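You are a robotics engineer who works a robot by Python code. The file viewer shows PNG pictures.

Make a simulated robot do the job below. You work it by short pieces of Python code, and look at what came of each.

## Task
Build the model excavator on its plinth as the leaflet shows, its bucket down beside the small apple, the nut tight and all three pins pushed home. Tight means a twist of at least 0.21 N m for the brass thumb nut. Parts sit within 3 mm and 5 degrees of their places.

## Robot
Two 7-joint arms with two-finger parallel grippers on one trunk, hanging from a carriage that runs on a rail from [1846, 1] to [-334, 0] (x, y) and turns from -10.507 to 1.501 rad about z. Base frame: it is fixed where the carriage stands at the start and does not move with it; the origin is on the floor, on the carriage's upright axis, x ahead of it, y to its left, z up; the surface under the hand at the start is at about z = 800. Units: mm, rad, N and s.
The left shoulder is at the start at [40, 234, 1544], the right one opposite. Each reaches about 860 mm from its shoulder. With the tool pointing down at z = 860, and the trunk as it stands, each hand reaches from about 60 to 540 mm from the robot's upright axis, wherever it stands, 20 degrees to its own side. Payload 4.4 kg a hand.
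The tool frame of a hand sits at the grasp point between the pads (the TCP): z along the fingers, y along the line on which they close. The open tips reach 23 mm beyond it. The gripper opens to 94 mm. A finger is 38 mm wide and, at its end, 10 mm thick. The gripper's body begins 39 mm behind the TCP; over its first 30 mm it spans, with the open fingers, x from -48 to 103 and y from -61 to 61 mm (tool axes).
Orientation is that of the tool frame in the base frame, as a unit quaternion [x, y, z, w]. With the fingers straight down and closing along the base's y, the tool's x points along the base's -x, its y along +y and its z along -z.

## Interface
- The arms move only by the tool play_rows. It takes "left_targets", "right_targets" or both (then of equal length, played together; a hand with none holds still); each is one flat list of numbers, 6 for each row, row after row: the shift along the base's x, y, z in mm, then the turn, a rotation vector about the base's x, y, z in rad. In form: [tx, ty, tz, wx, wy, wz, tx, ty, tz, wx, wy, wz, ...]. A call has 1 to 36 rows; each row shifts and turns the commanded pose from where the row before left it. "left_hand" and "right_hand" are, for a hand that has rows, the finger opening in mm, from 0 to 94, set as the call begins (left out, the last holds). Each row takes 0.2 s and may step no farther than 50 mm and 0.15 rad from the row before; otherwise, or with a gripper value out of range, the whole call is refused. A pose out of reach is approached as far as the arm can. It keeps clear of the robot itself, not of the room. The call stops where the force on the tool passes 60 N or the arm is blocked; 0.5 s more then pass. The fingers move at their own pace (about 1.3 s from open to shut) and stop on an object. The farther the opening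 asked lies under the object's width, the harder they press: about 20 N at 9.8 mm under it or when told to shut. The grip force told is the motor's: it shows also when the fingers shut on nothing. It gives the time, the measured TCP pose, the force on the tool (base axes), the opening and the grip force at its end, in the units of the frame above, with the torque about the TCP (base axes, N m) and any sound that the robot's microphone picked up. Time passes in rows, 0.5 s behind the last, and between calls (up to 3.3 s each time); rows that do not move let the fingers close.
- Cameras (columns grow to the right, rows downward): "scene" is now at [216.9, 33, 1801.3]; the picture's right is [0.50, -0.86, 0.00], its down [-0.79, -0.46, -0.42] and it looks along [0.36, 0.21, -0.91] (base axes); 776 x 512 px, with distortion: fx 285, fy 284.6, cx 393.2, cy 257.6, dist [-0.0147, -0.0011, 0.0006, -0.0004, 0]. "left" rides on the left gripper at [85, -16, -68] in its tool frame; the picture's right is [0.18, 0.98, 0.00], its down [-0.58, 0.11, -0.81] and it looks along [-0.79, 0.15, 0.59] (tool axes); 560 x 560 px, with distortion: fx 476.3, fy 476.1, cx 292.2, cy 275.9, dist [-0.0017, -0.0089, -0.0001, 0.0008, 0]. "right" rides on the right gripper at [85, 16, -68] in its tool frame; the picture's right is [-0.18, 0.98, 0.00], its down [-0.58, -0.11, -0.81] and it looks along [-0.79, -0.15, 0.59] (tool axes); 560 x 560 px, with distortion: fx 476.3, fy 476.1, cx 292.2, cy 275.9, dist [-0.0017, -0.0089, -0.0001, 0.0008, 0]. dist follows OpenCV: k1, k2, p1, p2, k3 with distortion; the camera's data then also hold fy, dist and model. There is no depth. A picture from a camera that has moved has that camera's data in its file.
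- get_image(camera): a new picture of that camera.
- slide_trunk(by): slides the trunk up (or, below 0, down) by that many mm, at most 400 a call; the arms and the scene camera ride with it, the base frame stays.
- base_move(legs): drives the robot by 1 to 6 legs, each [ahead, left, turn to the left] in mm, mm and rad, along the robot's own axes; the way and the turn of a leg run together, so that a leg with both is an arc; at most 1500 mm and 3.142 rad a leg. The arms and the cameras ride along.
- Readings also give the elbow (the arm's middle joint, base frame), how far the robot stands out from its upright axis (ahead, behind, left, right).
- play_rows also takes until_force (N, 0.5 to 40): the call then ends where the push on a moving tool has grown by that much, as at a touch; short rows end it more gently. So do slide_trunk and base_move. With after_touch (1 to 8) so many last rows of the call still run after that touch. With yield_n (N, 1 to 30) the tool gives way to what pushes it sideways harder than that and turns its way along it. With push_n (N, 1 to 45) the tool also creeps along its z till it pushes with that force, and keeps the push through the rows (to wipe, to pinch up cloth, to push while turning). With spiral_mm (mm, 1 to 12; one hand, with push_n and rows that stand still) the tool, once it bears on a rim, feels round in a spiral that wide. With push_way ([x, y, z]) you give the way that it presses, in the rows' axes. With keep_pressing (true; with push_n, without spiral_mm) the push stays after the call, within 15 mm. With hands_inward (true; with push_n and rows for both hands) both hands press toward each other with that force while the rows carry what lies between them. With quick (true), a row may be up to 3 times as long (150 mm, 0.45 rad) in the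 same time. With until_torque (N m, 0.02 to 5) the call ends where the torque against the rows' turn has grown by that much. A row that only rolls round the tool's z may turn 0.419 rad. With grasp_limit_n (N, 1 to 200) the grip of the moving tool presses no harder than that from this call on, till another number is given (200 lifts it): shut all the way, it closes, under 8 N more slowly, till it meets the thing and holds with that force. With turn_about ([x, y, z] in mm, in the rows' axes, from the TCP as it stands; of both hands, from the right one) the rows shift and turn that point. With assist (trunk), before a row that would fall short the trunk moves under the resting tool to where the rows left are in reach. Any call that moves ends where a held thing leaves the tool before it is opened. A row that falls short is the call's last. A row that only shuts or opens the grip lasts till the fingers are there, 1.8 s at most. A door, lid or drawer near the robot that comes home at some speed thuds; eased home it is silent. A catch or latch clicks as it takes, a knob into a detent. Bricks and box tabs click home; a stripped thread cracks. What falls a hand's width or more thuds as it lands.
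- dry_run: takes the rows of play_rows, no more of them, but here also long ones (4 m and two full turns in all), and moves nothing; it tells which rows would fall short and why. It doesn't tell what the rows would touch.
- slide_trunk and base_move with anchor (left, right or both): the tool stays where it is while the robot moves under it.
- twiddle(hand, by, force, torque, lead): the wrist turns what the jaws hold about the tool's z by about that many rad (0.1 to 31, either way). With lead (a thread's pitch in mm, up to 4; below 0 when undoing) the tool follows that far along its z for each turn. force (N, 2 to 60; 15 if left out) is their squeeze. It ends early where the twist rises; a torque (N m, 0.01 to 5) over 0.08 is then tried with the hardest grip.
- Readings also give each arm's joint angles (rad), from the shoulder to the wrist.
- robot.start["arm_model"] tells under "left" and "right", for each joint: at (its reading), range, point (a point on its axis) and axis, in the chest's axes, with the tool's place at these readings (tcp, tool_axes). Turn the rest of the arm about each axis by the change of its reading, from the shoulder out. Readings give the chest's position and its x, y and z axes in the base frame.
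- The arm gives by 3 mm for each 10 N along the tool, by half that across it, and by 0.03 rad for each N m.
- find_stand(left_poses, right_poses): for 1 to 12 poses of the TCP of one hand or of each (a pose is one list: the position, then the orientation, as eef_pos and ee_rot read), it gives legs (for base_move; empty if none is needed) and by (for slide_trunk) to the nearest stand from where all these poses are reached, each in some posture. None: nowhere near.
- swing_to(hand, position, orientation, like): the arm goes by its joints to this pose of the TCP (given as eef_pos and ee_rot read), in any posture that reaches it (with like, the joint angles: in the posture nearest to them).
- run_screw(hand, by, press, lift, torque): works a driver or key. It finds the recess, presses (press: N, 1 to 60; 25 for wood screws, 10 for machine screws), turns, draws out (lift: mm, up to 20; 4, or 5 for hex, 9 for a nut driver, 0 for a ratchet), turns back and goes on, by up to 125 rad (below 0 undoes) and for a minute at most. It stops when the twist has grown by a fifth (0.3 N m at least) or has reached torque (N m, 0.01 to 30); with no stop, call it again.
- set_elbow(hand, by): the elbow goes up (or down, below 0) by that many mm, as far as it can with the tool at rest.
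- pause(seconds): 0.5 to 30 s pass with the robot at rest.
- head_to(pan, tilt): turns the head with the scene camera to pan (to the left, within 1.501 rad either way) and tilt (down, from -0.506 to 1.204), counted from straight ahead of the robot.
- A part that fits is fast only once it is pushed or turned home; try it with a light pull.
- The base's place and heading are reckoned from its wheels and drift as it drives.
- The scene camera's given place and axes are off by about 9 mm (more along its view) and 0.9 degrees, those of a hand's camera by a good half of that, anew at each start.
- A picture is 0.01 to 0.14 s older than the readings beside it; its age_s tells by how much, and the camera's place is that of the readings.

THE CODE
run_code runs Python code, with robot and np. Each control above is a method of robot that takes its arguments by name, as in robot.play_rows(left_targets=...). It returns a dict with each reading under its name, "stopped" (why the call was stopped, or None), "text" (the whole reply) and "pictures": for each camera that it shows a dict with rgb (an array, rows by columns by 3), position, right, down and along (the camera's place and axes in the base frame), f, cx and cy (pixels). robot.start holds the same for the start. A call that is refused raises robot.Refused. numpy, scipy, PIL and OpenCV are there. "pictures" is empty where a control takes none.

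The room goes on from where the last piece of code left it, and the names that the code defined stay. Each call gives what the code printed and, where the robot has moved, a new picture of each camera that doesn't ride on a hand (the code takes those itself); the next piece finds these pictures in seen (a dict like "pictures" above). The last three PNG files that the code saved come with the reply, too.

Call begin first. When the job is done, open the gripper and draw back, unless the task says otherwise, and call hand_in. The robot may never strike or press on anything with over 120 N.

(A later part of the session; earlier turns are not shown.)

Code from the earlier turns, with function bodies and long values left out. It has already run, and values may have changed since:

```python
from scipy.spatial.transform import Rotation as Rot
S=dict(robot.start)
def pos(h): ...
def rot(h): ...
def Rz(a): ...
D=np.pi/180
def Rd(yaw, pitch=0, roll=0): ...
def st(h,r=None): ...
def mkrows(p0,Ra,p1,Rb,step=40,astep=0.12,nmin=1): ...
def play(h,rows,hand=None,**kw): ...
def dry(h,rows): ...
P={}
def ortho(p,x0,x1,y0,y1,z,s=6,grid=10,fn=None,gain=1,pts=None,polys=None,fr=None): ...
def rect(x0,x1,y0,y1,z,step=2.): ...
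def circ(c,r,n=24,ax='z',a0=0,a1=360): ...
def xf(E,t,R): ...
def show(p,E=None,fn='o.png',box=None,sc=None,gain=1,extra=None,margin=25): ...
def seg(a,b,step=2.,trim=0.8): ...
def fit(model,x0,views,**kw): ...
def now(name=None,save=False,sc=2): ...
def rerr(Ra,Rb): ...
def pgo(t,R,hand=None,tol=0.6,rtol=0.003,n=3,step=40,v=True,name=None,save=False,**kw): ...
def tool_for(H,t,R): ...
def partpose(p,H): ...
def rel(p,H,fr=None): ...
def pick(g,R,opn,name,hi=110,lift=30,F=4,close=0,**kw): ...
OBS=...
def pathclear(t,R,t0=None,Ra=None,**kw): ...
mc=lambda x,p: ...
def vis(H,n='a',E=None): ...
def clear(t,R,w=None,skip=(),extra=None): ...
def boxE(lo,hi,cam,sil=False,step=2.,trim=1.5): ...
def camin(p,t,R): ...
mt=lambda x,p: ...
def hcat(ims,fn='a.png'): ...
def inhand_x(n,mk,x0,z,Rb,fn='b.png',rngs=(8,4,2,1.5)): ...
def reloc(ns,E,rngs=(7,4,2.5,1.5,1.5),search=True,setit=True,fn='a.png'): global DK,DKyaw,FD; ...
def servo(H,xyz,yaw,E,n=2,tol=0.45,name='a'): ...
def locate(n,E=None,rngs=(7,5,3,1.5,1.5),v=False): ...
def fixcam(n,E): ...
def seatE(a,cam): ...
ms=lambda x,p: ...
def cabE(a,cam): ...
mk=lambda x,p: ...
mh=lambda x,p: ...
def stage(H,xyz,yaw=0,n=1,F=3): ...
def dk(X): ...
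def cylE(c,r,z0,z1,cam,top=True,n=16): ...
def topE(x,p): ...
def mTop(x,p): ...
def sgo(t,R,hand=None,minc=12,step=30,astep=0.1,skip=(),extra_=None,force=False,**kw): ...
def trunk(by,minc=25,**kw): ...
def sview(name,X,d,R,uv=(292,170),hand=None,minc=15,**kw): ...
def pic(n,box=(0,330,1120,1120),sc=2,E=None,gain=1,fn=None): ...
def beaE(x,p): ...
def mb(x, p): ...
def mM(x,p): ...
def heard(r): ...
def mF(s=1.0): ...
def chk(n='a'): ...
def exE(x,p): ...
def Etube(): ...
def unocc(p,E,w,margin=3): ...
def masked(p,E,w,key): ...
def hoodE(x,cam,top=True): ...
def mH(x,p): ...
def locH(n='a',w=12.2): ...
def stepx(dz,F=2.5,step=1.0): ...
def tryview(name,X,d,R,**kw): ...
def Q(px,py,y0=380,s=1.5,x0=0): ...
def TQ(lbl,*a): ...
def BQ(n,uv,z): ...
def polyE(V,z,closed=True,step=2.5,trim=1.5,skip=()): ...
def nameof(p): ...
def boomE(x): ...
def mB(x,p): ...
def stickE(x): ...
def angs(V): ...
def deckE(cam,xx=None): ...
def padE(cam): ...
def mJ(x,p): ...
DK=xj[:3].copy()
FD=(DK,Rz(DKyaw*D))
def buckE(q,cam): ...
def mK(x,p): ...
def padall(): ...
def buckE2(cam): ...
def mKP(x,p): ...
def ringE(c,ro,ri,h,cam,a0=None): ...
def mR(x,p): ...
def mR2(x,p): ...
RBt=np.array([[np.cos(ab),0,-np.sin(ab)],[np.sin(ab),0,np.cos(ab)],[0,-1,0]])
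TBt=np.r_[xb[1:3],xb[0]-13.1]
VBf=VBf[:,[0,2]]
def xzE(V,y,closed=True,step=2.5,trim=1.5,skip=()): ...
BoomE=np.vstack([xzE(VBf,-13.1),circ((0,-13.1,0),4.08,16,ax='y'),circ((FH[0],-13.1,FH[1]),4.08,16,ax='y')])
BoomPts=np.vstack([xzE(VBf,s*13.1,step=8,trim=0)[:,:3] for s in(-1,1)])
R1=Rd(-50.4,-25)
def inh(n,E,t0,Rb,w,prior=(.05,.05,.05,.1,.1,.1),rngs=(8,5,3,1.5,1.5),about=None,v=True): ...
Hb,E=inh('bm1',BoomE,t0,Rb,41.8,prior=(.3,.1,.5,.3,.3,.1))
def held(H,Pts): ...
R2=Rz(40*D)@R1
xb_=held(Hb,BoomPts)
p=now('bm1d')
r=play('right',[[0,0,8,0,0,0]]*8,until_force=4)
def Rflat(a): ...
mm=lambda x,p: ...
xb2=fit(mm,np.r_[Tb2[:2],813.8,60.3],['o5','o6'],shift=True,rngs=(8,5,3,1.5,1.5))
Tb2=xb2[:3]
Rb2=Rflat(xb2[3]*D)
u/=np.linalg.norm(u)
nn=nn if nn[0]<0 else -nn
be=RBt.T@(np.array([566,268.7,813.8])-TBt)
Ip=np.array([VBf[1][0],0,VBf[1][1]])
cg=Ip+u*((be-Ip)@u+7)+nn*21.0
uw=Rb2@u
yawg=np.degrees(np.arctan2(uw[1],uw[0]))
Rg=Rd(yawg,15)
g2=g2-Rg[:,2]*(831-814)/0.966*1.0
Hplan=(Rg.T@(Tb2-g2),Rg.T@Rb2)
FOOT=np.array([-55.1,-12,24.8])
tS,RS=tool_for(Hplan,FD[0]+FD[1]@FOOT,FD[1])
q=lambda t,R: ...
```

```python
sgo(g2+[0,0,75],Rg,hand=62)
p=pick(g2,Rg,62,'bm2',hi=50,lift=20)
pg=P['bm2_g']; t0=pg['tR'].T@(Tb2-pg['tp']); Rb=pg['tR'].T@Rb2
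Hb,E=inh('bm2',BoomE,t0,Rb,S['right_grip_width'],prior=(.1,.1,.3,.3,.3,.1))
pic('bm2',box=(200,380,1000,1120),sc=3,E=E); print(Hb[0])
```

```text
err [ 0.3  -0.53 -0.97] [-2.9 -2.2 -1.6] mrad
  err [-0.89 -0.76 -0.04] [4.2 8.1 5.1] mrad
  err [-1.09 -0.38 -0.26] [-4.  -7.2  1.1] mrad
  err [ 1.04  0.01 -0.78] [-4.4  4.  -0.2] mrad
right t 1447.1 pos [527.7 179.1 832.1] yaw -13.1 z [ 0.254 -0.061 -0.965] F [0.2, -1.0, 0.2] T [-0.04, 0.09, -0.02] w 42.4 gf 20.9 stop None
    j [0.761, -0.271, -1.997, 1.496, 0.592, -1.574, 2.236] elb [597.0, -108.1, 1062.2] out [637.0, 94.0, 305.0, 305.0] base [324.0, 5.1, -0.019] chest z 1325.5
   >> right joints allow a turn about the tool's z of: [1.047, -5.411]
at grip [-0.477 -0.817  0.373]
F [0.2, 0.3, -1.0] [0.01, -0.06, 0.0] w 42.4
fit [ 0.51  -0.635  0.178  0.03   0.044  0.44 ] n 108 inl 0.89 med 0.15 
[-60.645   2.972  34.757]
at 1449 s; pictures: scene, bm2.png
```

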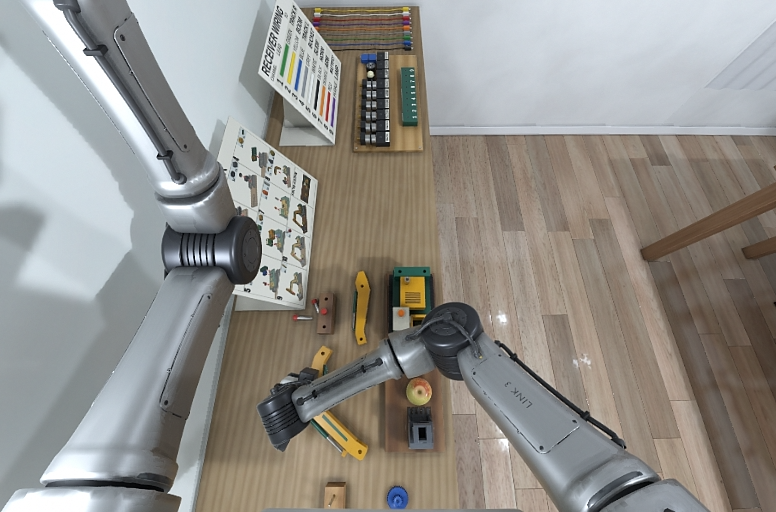

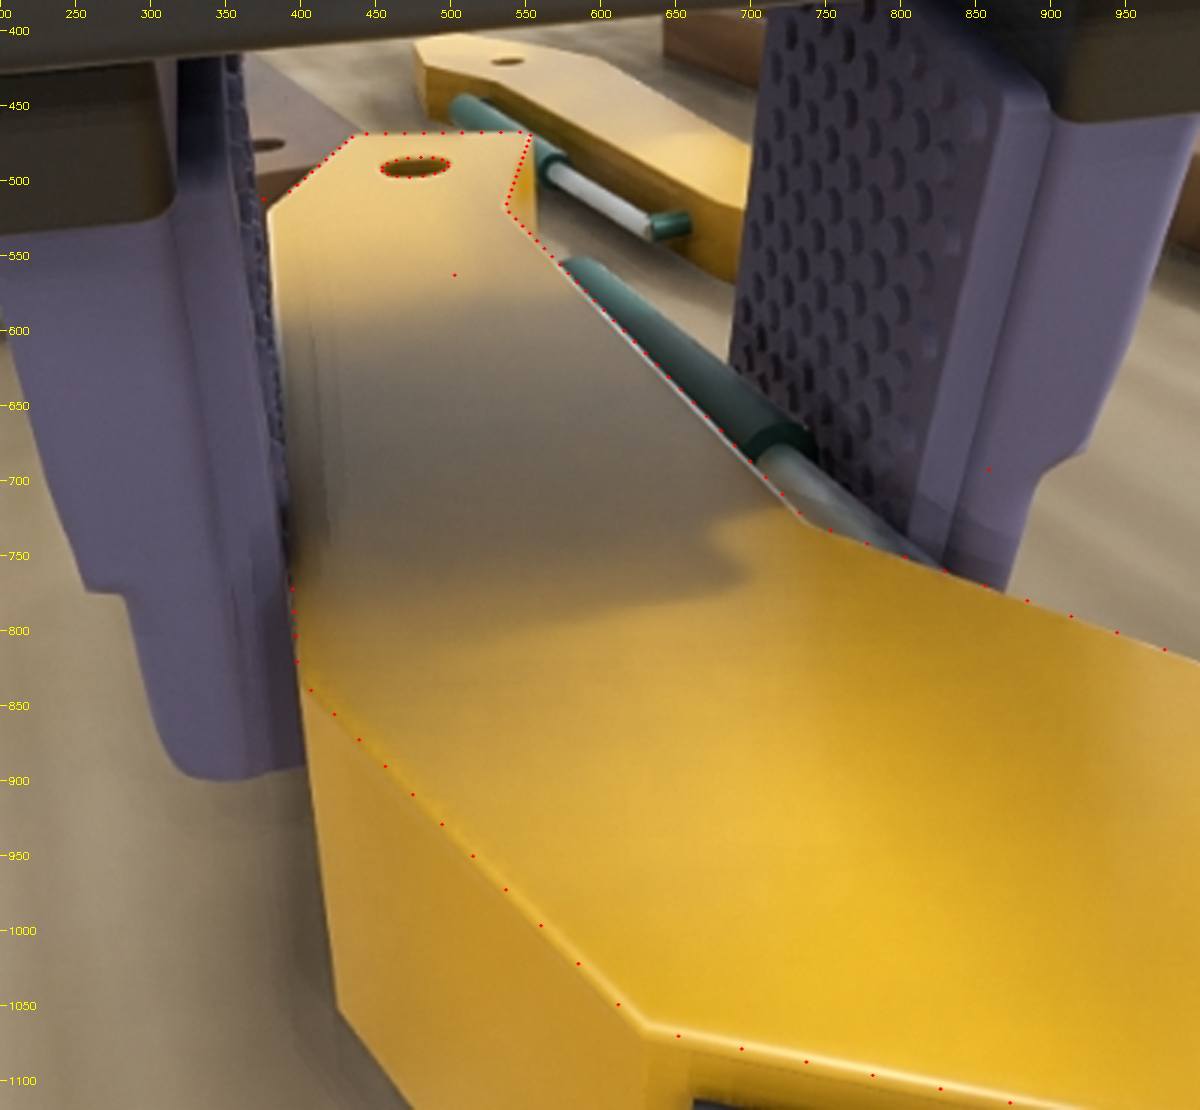

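```python
OBS.pop('boom'); xb_=held(Hb,BoomPts)
sgo([535,160,925],Rg,step=15,extra_=xb_,skip=('table',))
trunk(120)
tS,RS=tool_for(Hb,FD[0]+FD[1]@(FOOT+[0,0,85]),FD[1]); print(tS)
def slerp(Ra,Rb,s): return Rot.from_rotvec(rerr(Ra,Rb)*s).as_matrix()@Ra
t1=np.array([590,40,1060.]); Rm=slerp(rot('right'),RS,0.5)
print(pathclear(t1,Rm,extra=xb_),pathclear(tS,RS,t1,Rm,extra=xb_))
print(dry('right',mkrows(pos('right'),rot('right'),t1,Rm,45,0.14)+mkrows(t1,Rm,tS,RS,45,0.14)+mkrows(tS,RS,tS-[0,0,85],RS,45)))
```

```text
right t 1452.9 pos [ 536.9  160.3 1042.7] yaw -13.2 z [ 0.251 -0.059 -0.966] F [0.0, -0.6, -1.3] T [0.04, -0.04, -0.02] w 42.4 gf 20.1 stop None
    j [0.878, -0.222, -1.871, 1.768, 0.695, -1.775, 2.274] elb [631.8, -125.6, 1208.9] out [637.0, 94.0, 305.0, 303.0] base [324.0, 5.1, -0.019] chest z 1446.5
[ 630.949  -81.677 1046.333]
(48.3, 'cabm') (12.6, 'beam')
every row is in reach
at 1453 s; pictures: scene
```

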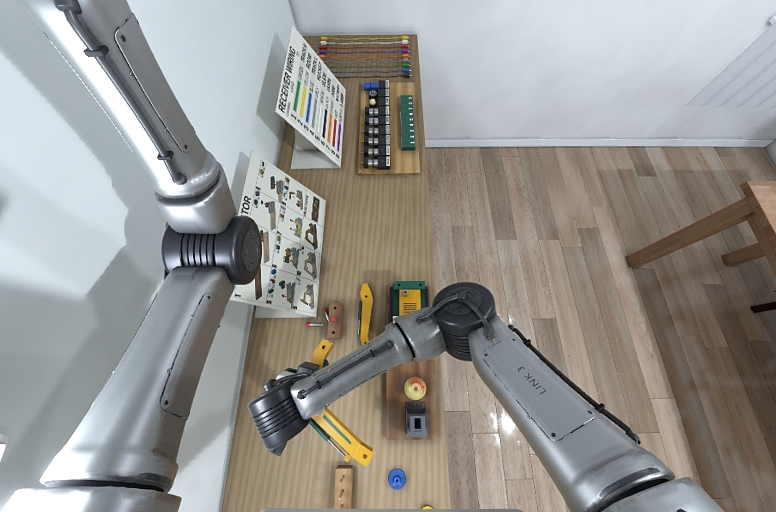

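```python
t1=np.array([580,30,1070.])
sgo(t1,Rm,step=20,astep=0.07,extra_=xb_,minc=25); st('right')
sgo(tS+[-15,-5,25],RS,step=20,astep=0.07,extra_=xb_,minc=25); st('right')
sgo(tS+[0,0,-35],RS,step=10,extra_=xb_,minc=8,until_force=4)
p=now('bs')
Hb2,E=inh('bs',BoomE,Hb[0],Hb[1],42.4,prior=(.1,.1,.3,.3,.3,.1))
print(rel(p,Hb2,FD))
Esock=np.vstack([rect(-73.9,-35.3,-30.1,6.3,38),rect(-69,-41,-25.4,1.35,38)])
show('bs',E,'a.png',box=(0,330,1120,1120),sc=3,extra=xf(np.vstack([deckE(np.array([0,-100,0])),Esock]),*FD))
```

```text
right t 1456.2 pos [ 578.5   31.6 1070.2] yaw -47.2 z [-0.019  0.574 -0.819] F [0.1, 0.6, -2.2] T [0.02, 0.0, 0.0] w 42.4 gf 19.6 stop None
    j [0.716, 0.492, -1.545, 2.208, 0.716, -1.086, 2.363] elb [583.7, -386.1, 1186.3] out [637.0, 94.0, 306.0, 446.0] base [324.0, 5.1, -0.019] chest z 1446.6
right t 1459.4 pos [ 617.9  -88.2 1073.4] yaw -89.7 z [ 0.07   0.964 -0.255] F [0.6, 0.3, -1.1] T [-0.04, -0.05, 0.02] w 42.4 gf 20.0 stop None
    j [0.386, 0.92, -1.25, 2.068, 2.147, -0.353, 1.255] elb [459.7, -517.8, 1217.5] out [637.0, 94.0, 306.0, 589.0] base [324.0, 5.1, -0.019] chest z 1446.8
fit [ 0.453  0.199 -0.312  0.023  0.075  0.173] n 102 inl 0.89 med 0.16 
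(array([-55.259, -10.672,  74.578]), array([ 0.026,  0.262, -0.316]))
at 1463 s; pictures: scene, a.png
```

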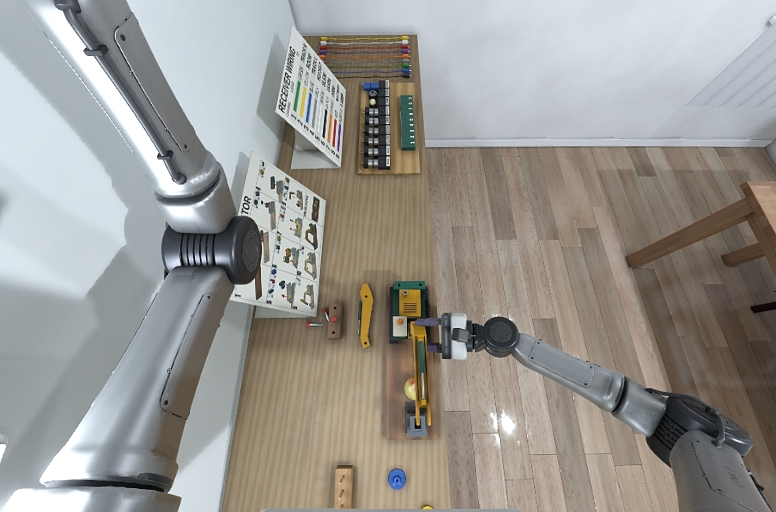

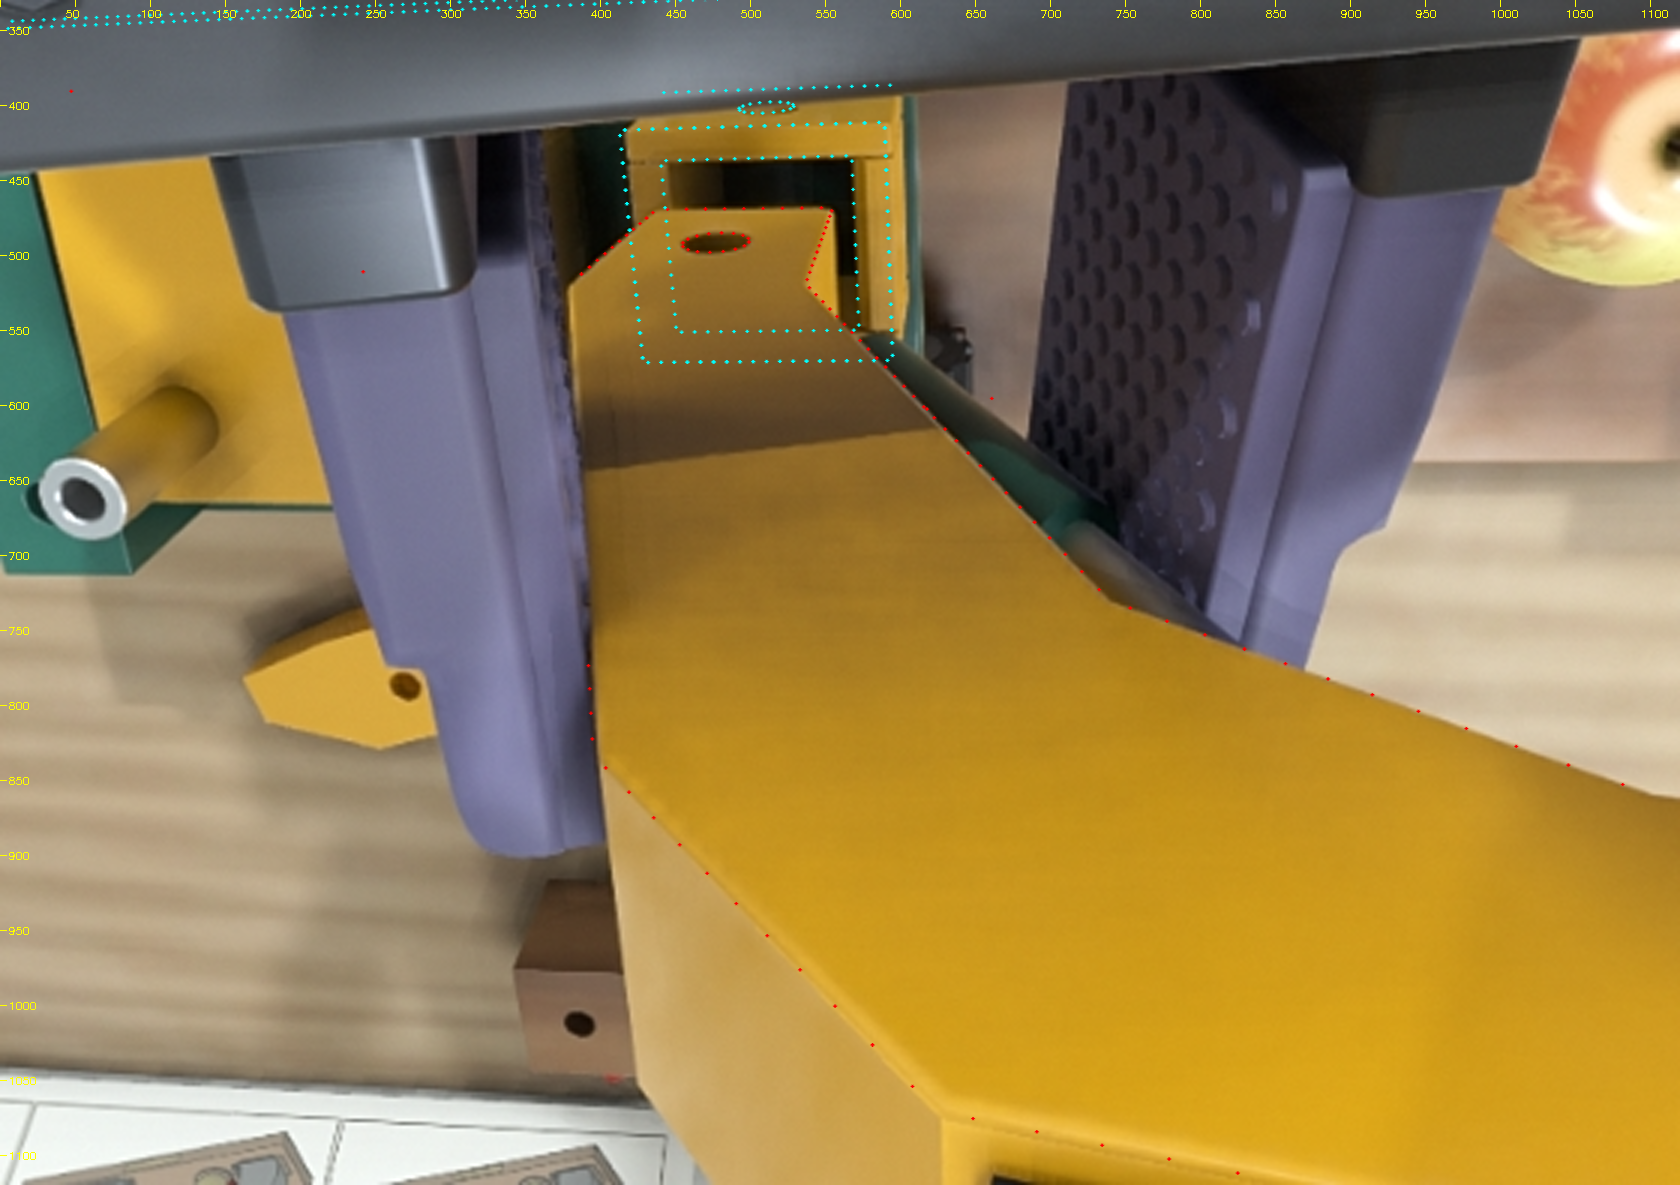

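```python
Hb=Hb2
def bmove(xyz,H=None,**kw):
    t,R=tool_for(H or Hb,FD[0]+FD[1]@np.array(xyz,float),FD[1]); return pgo(t,R,n=1,tol=0.5,rtol=0.004,until_force=3,step=2,name='a',**kw)
bmove([-55.6,-12,59.5])
p=now('a'); Hb,E=inh('a',BoomE,Hb[0],Hb[1],42.4,prior=(.1,.1,.3,.3,.3,.1)); print(rel(p,Hb,FD))
ortho('a',-85,-25,-40,0,38,s=22,grid=5,fn='a.png',fr=FD,gain=1.2)
tb,Rb_=partpose(p,Hb); zf=(FD[1].T@(tb+Rb_@np.array([0,-13.1,-15.3])-FD[0])); print(zf)
ortho('a',-85,-25,-40,0,zf[2],s=22,grid=5,fn='b.png',fr=FD,gain=1.2)
```

```text
err [ 0.36 -0.99  0.84] [ 0.1 -4.2 -2.6] mrad
  err [ 0.35 -0.93  0.84] [ 0.3 -4.  -2.7] mrad
fit [-0.098 -0.032  0.144  0.158 -0.057 -0.053] n 103 inl 0.88 med 0.17 
(array([-56.296, -10.976,  58.399]), array([-0.121,  0.225,  0.296]))
[-56.289 -24.109  43.126]
at 1467 s; pictures: scene, a.png, b.png
```

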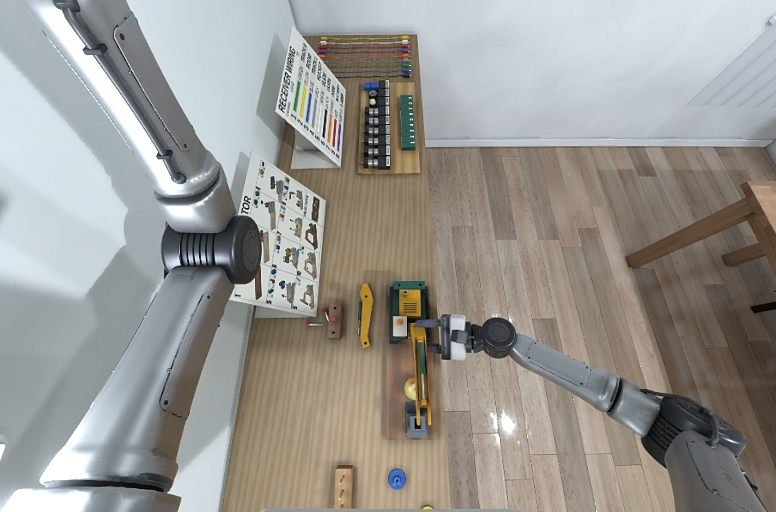

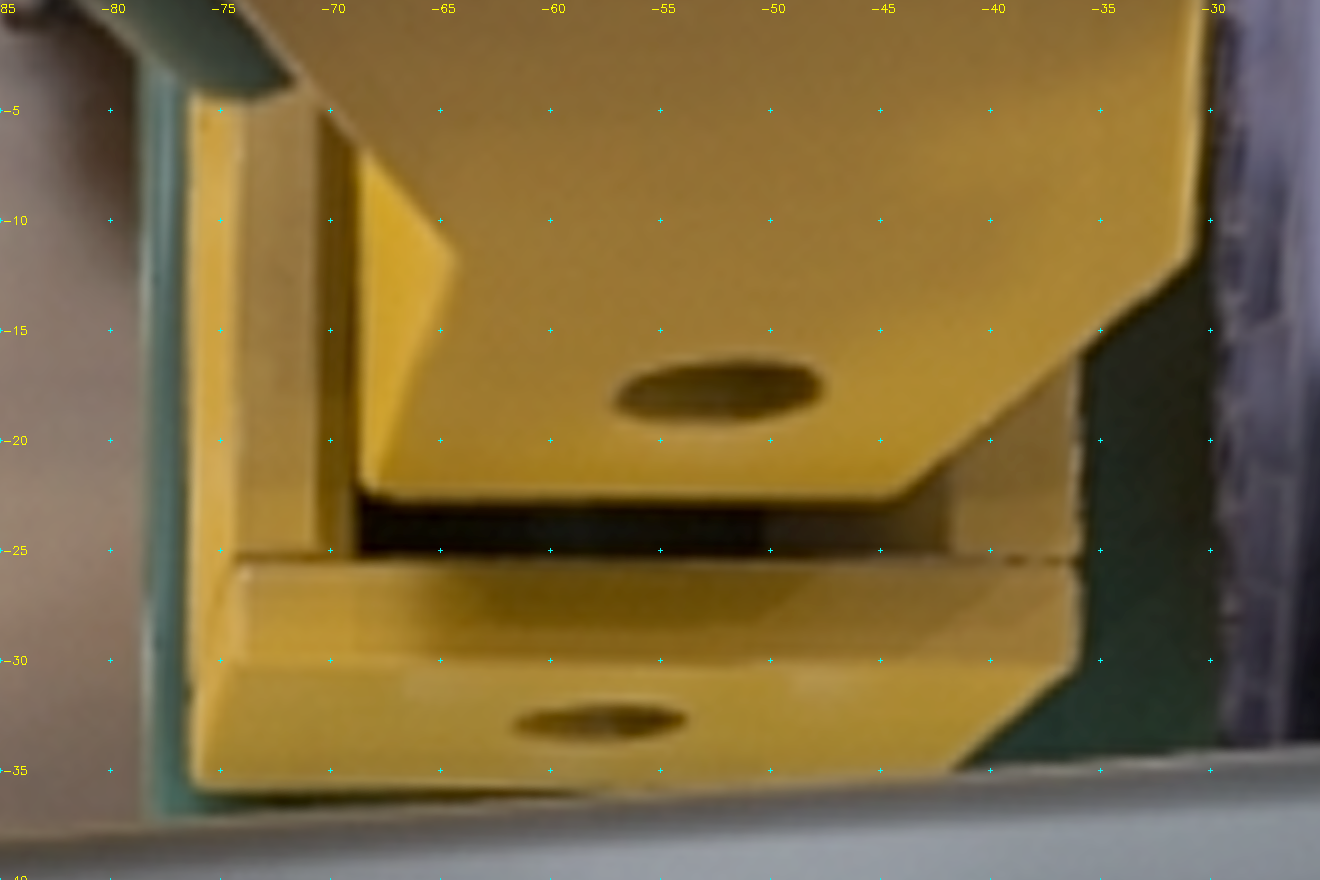

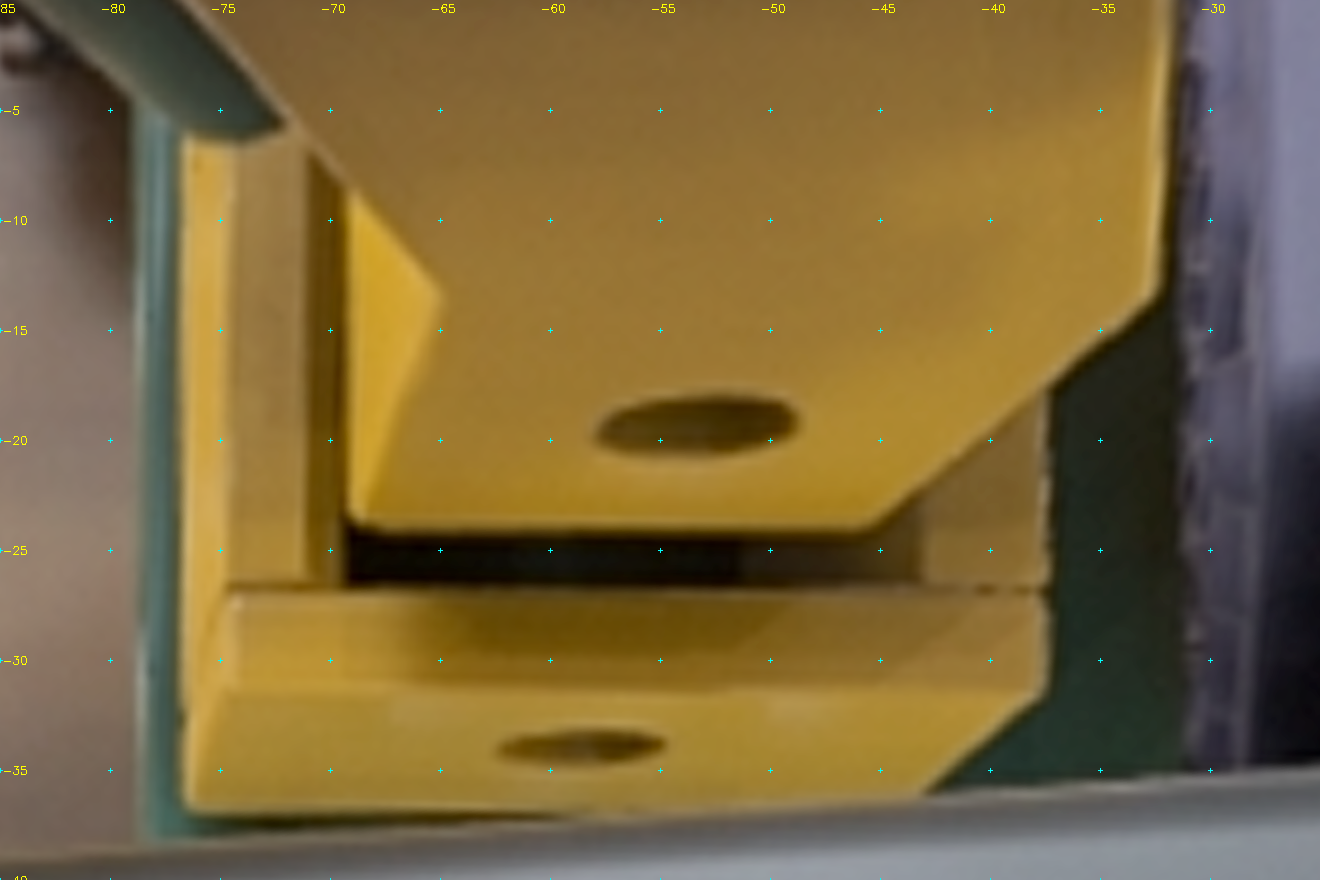

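```python
Erim=np.vstack([seg((-73.75,-25,38),(-73.75,-8,38)),seg((-73,-30.2,38),(-36,-30.2,38)),seg((-73,-25.4,38),(-43,-25.4,38)),seg((-35.45,-30,38),(-35.45,-18,38)),seg((-73,-30.2,10),(-62,-30.2,10)),circ((-55.1,-30.2,24.8),4.2,12,ax='y')])
def blook(E=Erim,inh_=True):
    global Hb
    p=now('a')
    if inh_: Hb,_=inh('a',BoomE[~((BoomE[:,2]<20)&(np.hypot(*(partpose(p,Hb)[0]-FD[0]-FD[1]@FOOT)[[0,2]])<29))],Hb[0],Hb[1],42.4,prior=(.3,.3,.5,.5,.5,.3),rngs=(3,1.5,1.5),v=False)
    Ew=xf(E,*FD); Ew=Ew[unocc(p,Ew,42.4)]
    d=fit(lambda x,p: Ew+np.r_[x,0,0,0],[0,0,0],['a'],rngs=(4,2.5,1.5,1.5),prior=[.05,.05,2],v=False)
    a,b=rel(p,Hb,(DK+d,FD[1])); print('  foot hole',(a-FOOT).round(2),'rot',b.round(2),'shift',d.round(2)); return a-FOOT,b
blook()
play('right',[[1.2,-1.1,0,0,0,0]]); a,b=blook()
e=np.array([0.5,0])-a[:2]
if abs(e).max()>0.25: play('right',[[e[0],e[1],-1.5,0,0,0]]); a,b=blook()
```

```text
foot hole [-0.72  0.99 33.59] rot [-0.12  0.22  0.29] shift [-0.47  0.05  0.01]
  foot hole [ 0.34 -0.64 34.97] rot [-0.24 -0.01  0.26] shift [ 0.92 -0.54  0.09]
  foot hole [ 2.53 -0.27 32.88] rot [-0.27  0.02  0.38] shift [-0.88 -1.2  -0.  ]
at 1469 s; pictures: scene
```

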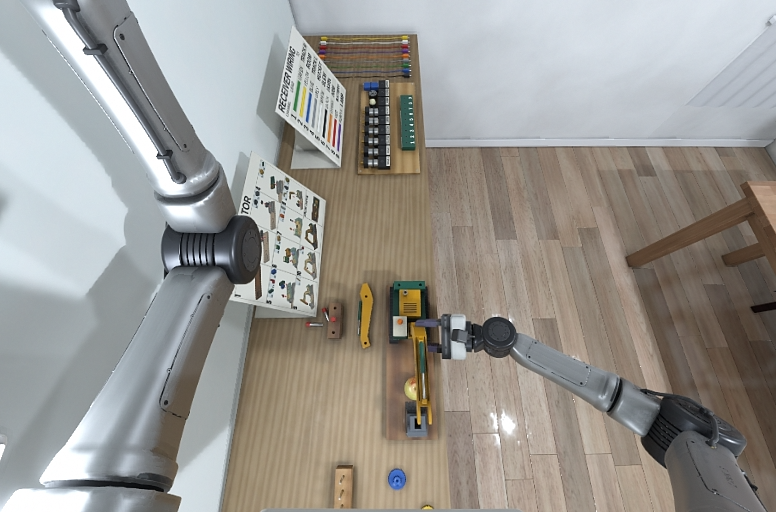

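```python
ortho('a',-85,-25,-40,-5,38,s=20,grid=5,fn='a.png',fr=FD,gain=1.2); print(rel(P['a'],Hb,FD))
```

```text
(array([-53.441, -13.48 ,  57.672]), array([-0.269,  0.02 ,  0.376]))
at 1469 s; pictures: a.png
```

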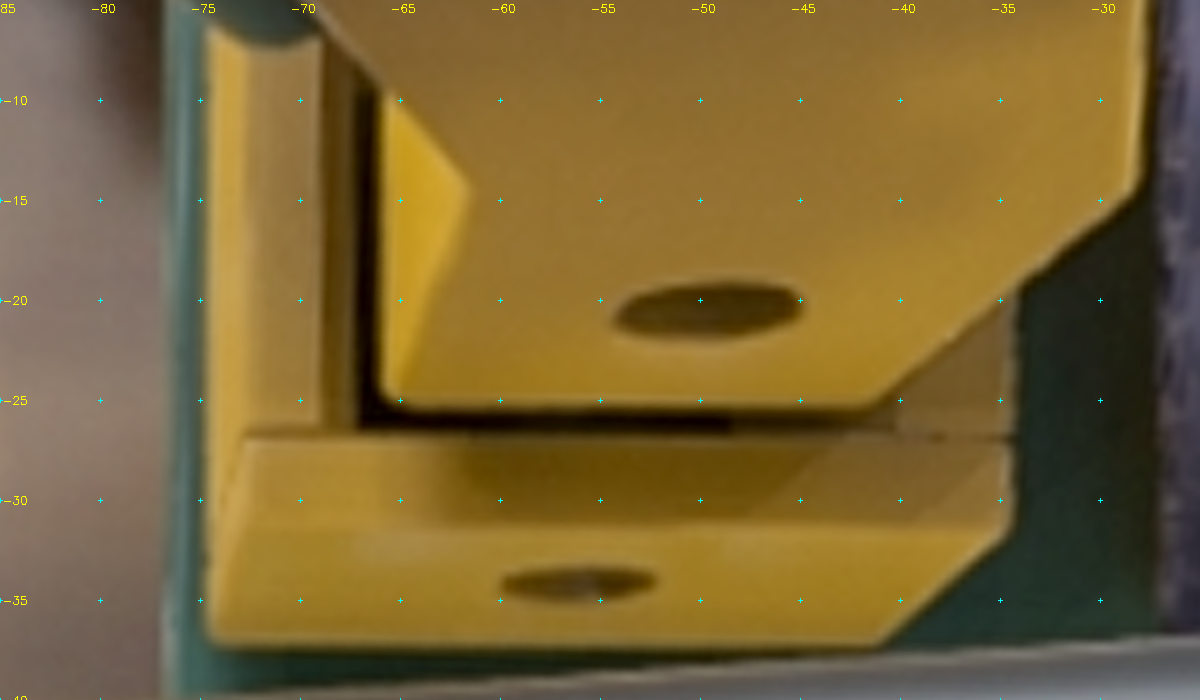

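```python
Erim=np.vstack([seg((-73,-30.2,38),(-36,-30.2,38)),seg((-68,-25.4,38),(-50,-25.4,38)),seg((-35.45,-30,38),(-35.45,-21,38),1),seg((-73,-30.2,10),(-62,-30.2,10)),circ((-55.1,-30.2,24.8),4.2,16,ax='y'),seg((-35.45,-30.2,36),(-35.45,-30.2,14))])
a,b=blook(Erim)
r=play('right',[[0,0.15,0,0,0,0]]+[[0,0,-0.8,0,0,0]]*13,until_force=3); heard(r); a,b=blook(Erim,False)
ortho('a',-85,-25,-40,-5,38,s=20,grid=5,fn='a.png',fr=FD,gain=1.2)
```

```text
foot hole [ 0.48 -0.38 32.87] rot [-0.27  0.02  0.38] shift [ 1.17 -1.11 -0.02]
   stop [] F [-0.7, -0.8, 1.7] T [0.02, -0.05, 0.03] pos [631.9 -82.2 989.7] w 42.4
  foot hole [ 0.94 -0.5  28.7 ] rot [-0.21 -0.18  0.4 ] shift [ 1.14 -0.86  0.04]
at 1472 s; pictures: scene, a.png
```

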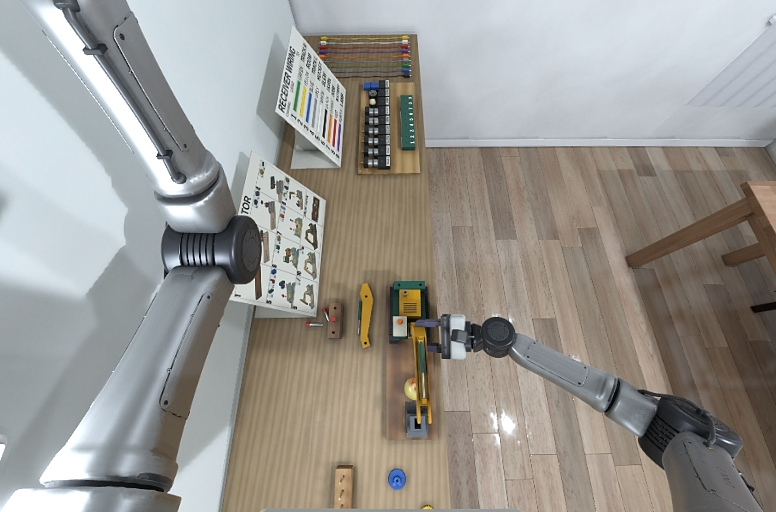

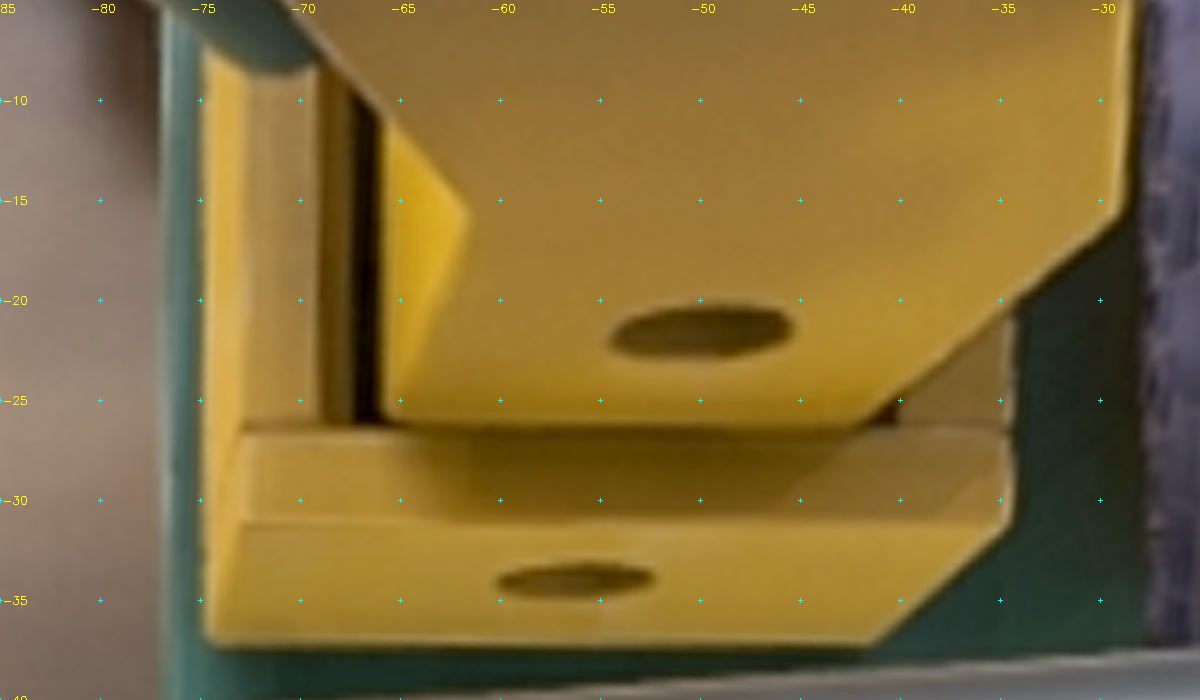

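```python
r=play('right',[[0,0,0.6,0,0,0],[-0.2,0.5,0,0,0,0]]); a,b=blook(Erim,False)
r=play('right',[[0,0,-0.7,0,0,0]]*12,until_force=3); heard(r); a,b=blook(Erim,False)
ortho('a',-85,-25,-40,-5,38,s=20,grid=5,fn='a.png',fr=FD,gain=1.2)
```

```text
foot hole [ 0.35 -0.46 29.01] rot [-0.21 -0.17  0.38] shift [-0.21 -0.25  0.03]
   stop [] F [-0.4, -0.1, -0.8] T [0.0, -0.04, 0.0] pos [631.7 -82.5 989.9] w 42.4
  foot hole [ 0.25  0.39 28.86] rot [-0.3  -0.15  0.4 ] shift [ 0.27 -0.32  0.01]
at 1476 s; pictures: scene, a.png
```

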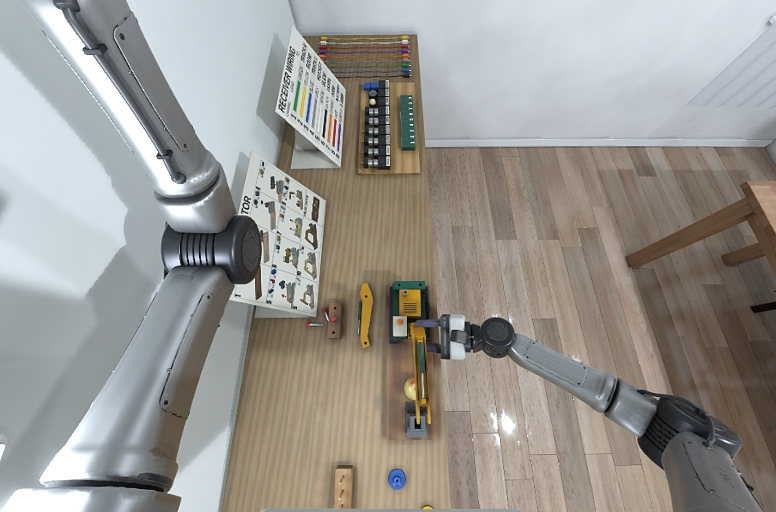

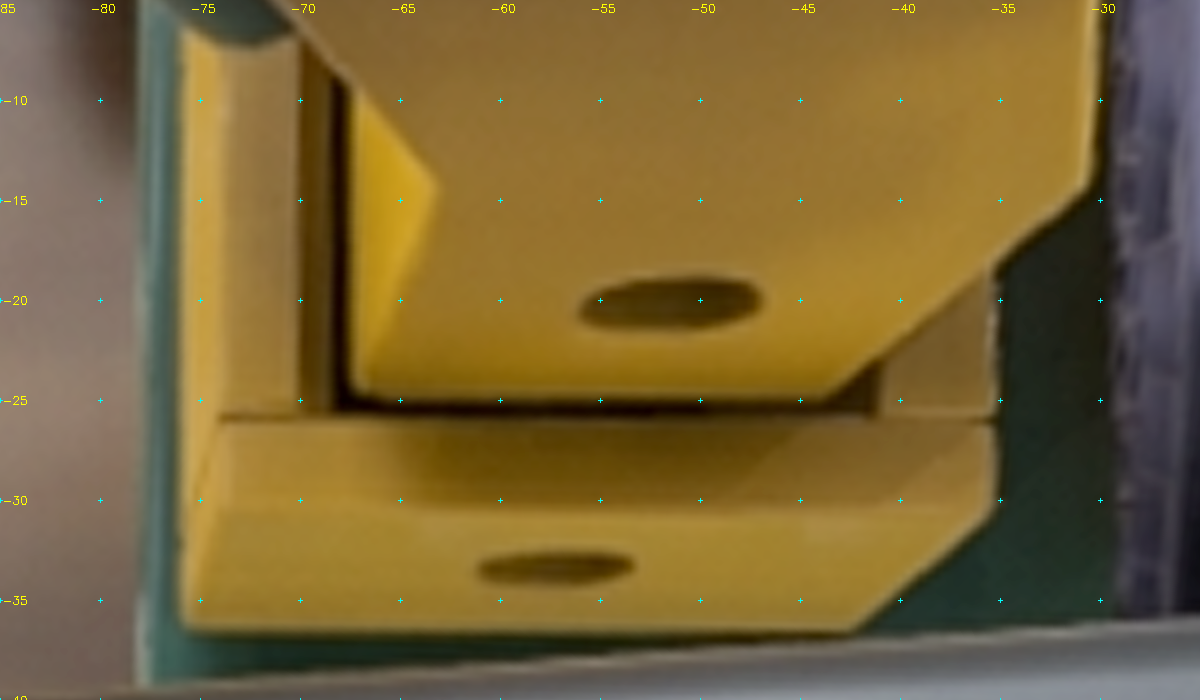

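```python
r=play('right',[[0,-0.15,0,0,0,0]]*5+[[0]*6]*3,push_n=2,push_way=[0,0,-1]); heard(r); a,b=blook(Erim,False)
ortho('a',-85,-25,-40,-5,38,s=20,grid=5,fn='a.png',fr=FD,gain=1.2)
```

```text
ran [] F [-0.7, -0.4, -0.9] T [0.01, -0.04, -0.01] pos [630.6 -81.5 985.5] w 42.4
  foot hole [-0.13 -0.27 24.48] rot [-0.19 -0.14  0.43] shift [0.18 0.07 0.01]
at 1478 s; pictures: scene, a.png
```

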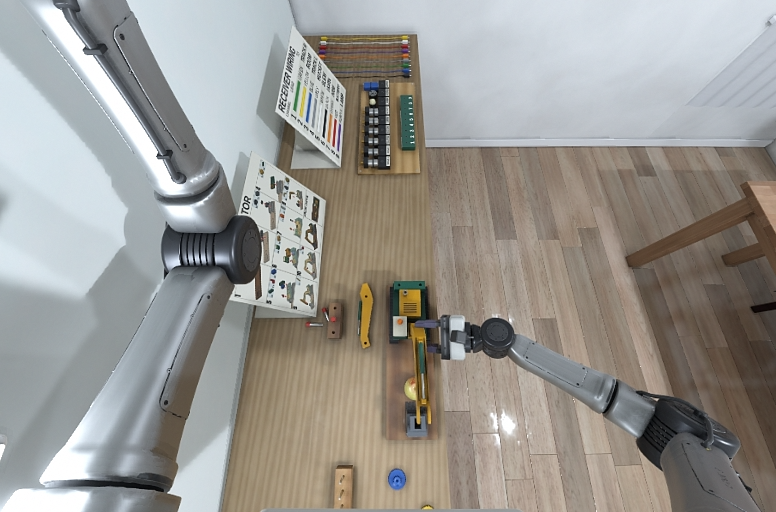

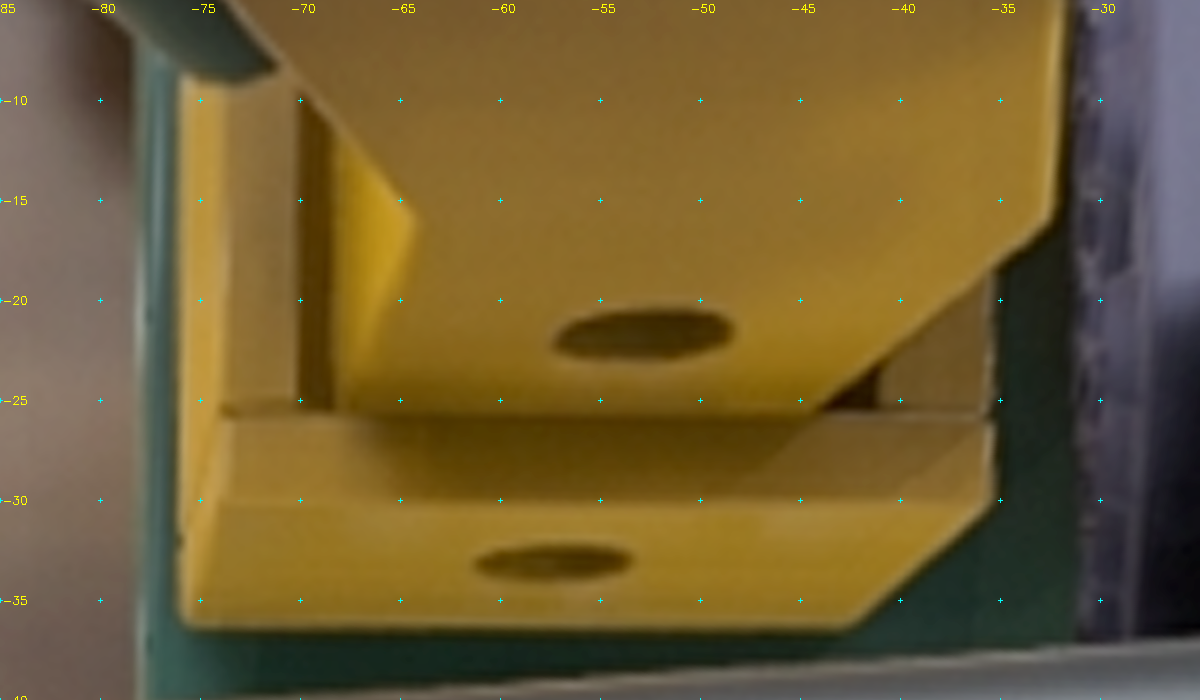

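```python
for i in range(4):
    n=int(min(12,np.ceil((a[2]+2)/0.9)))
    r=play('right',[[0,0,-0.9,0,0,0]]*n,until_force=4); heard(r); f=mF(0.6); a,b=blook(Erim,False)
    if a[2]<0.8: break
    if abs(f[:2]).max()>0.8: play('right',[list(np.clip(f[:2]*0.25,-.5,.5))+[0,0,0,0]])
pic('a',box=(200,350,1000,1000),sc=4)
```

```text
ran [] F [-0.5, -0.5, -1.3] T [-0.01, -0.02, 0.0] pos [631.9 -81.9 973.1] w 42.4
mean F [0.4, 0.3, -1.1] [-0.03, -0.08, 0.0]
  foot hole [ 0.59  0.16 12.39] rot [-0.16 -0.18  0.39] shift [ 0.61 -0.27 -0.  ]
   ran [] F [0.2, 1.6, -0.7] T [-0.01, -0.03, 0.03] pos [631.8 -83.  962.9] w 42.4
mean F [0.1, -0.5, -0.6] [0.01, -0.01, 0.02]
  foot hole [ 0.17 -0.08  1.94] rot [-0.15 -0.1   0.51] shift [ 0.44 -0.95 -0.04]
   stop [] F [0.2, -0.4, 0.3] T [0.04, -0.07, 0.02] pos [630.6 -82.2 961.6] w 42.4
mean F [0.7, 0.3, 0.4] [0.03, -0.07, 0.0]
  foot hole [-0.08 -0.03  0.76] rot [-0.18 -0.17  0.45] shift [ 0.03 -0.49 -0.05]
at 1488 s; pictures: scene, a.png
```

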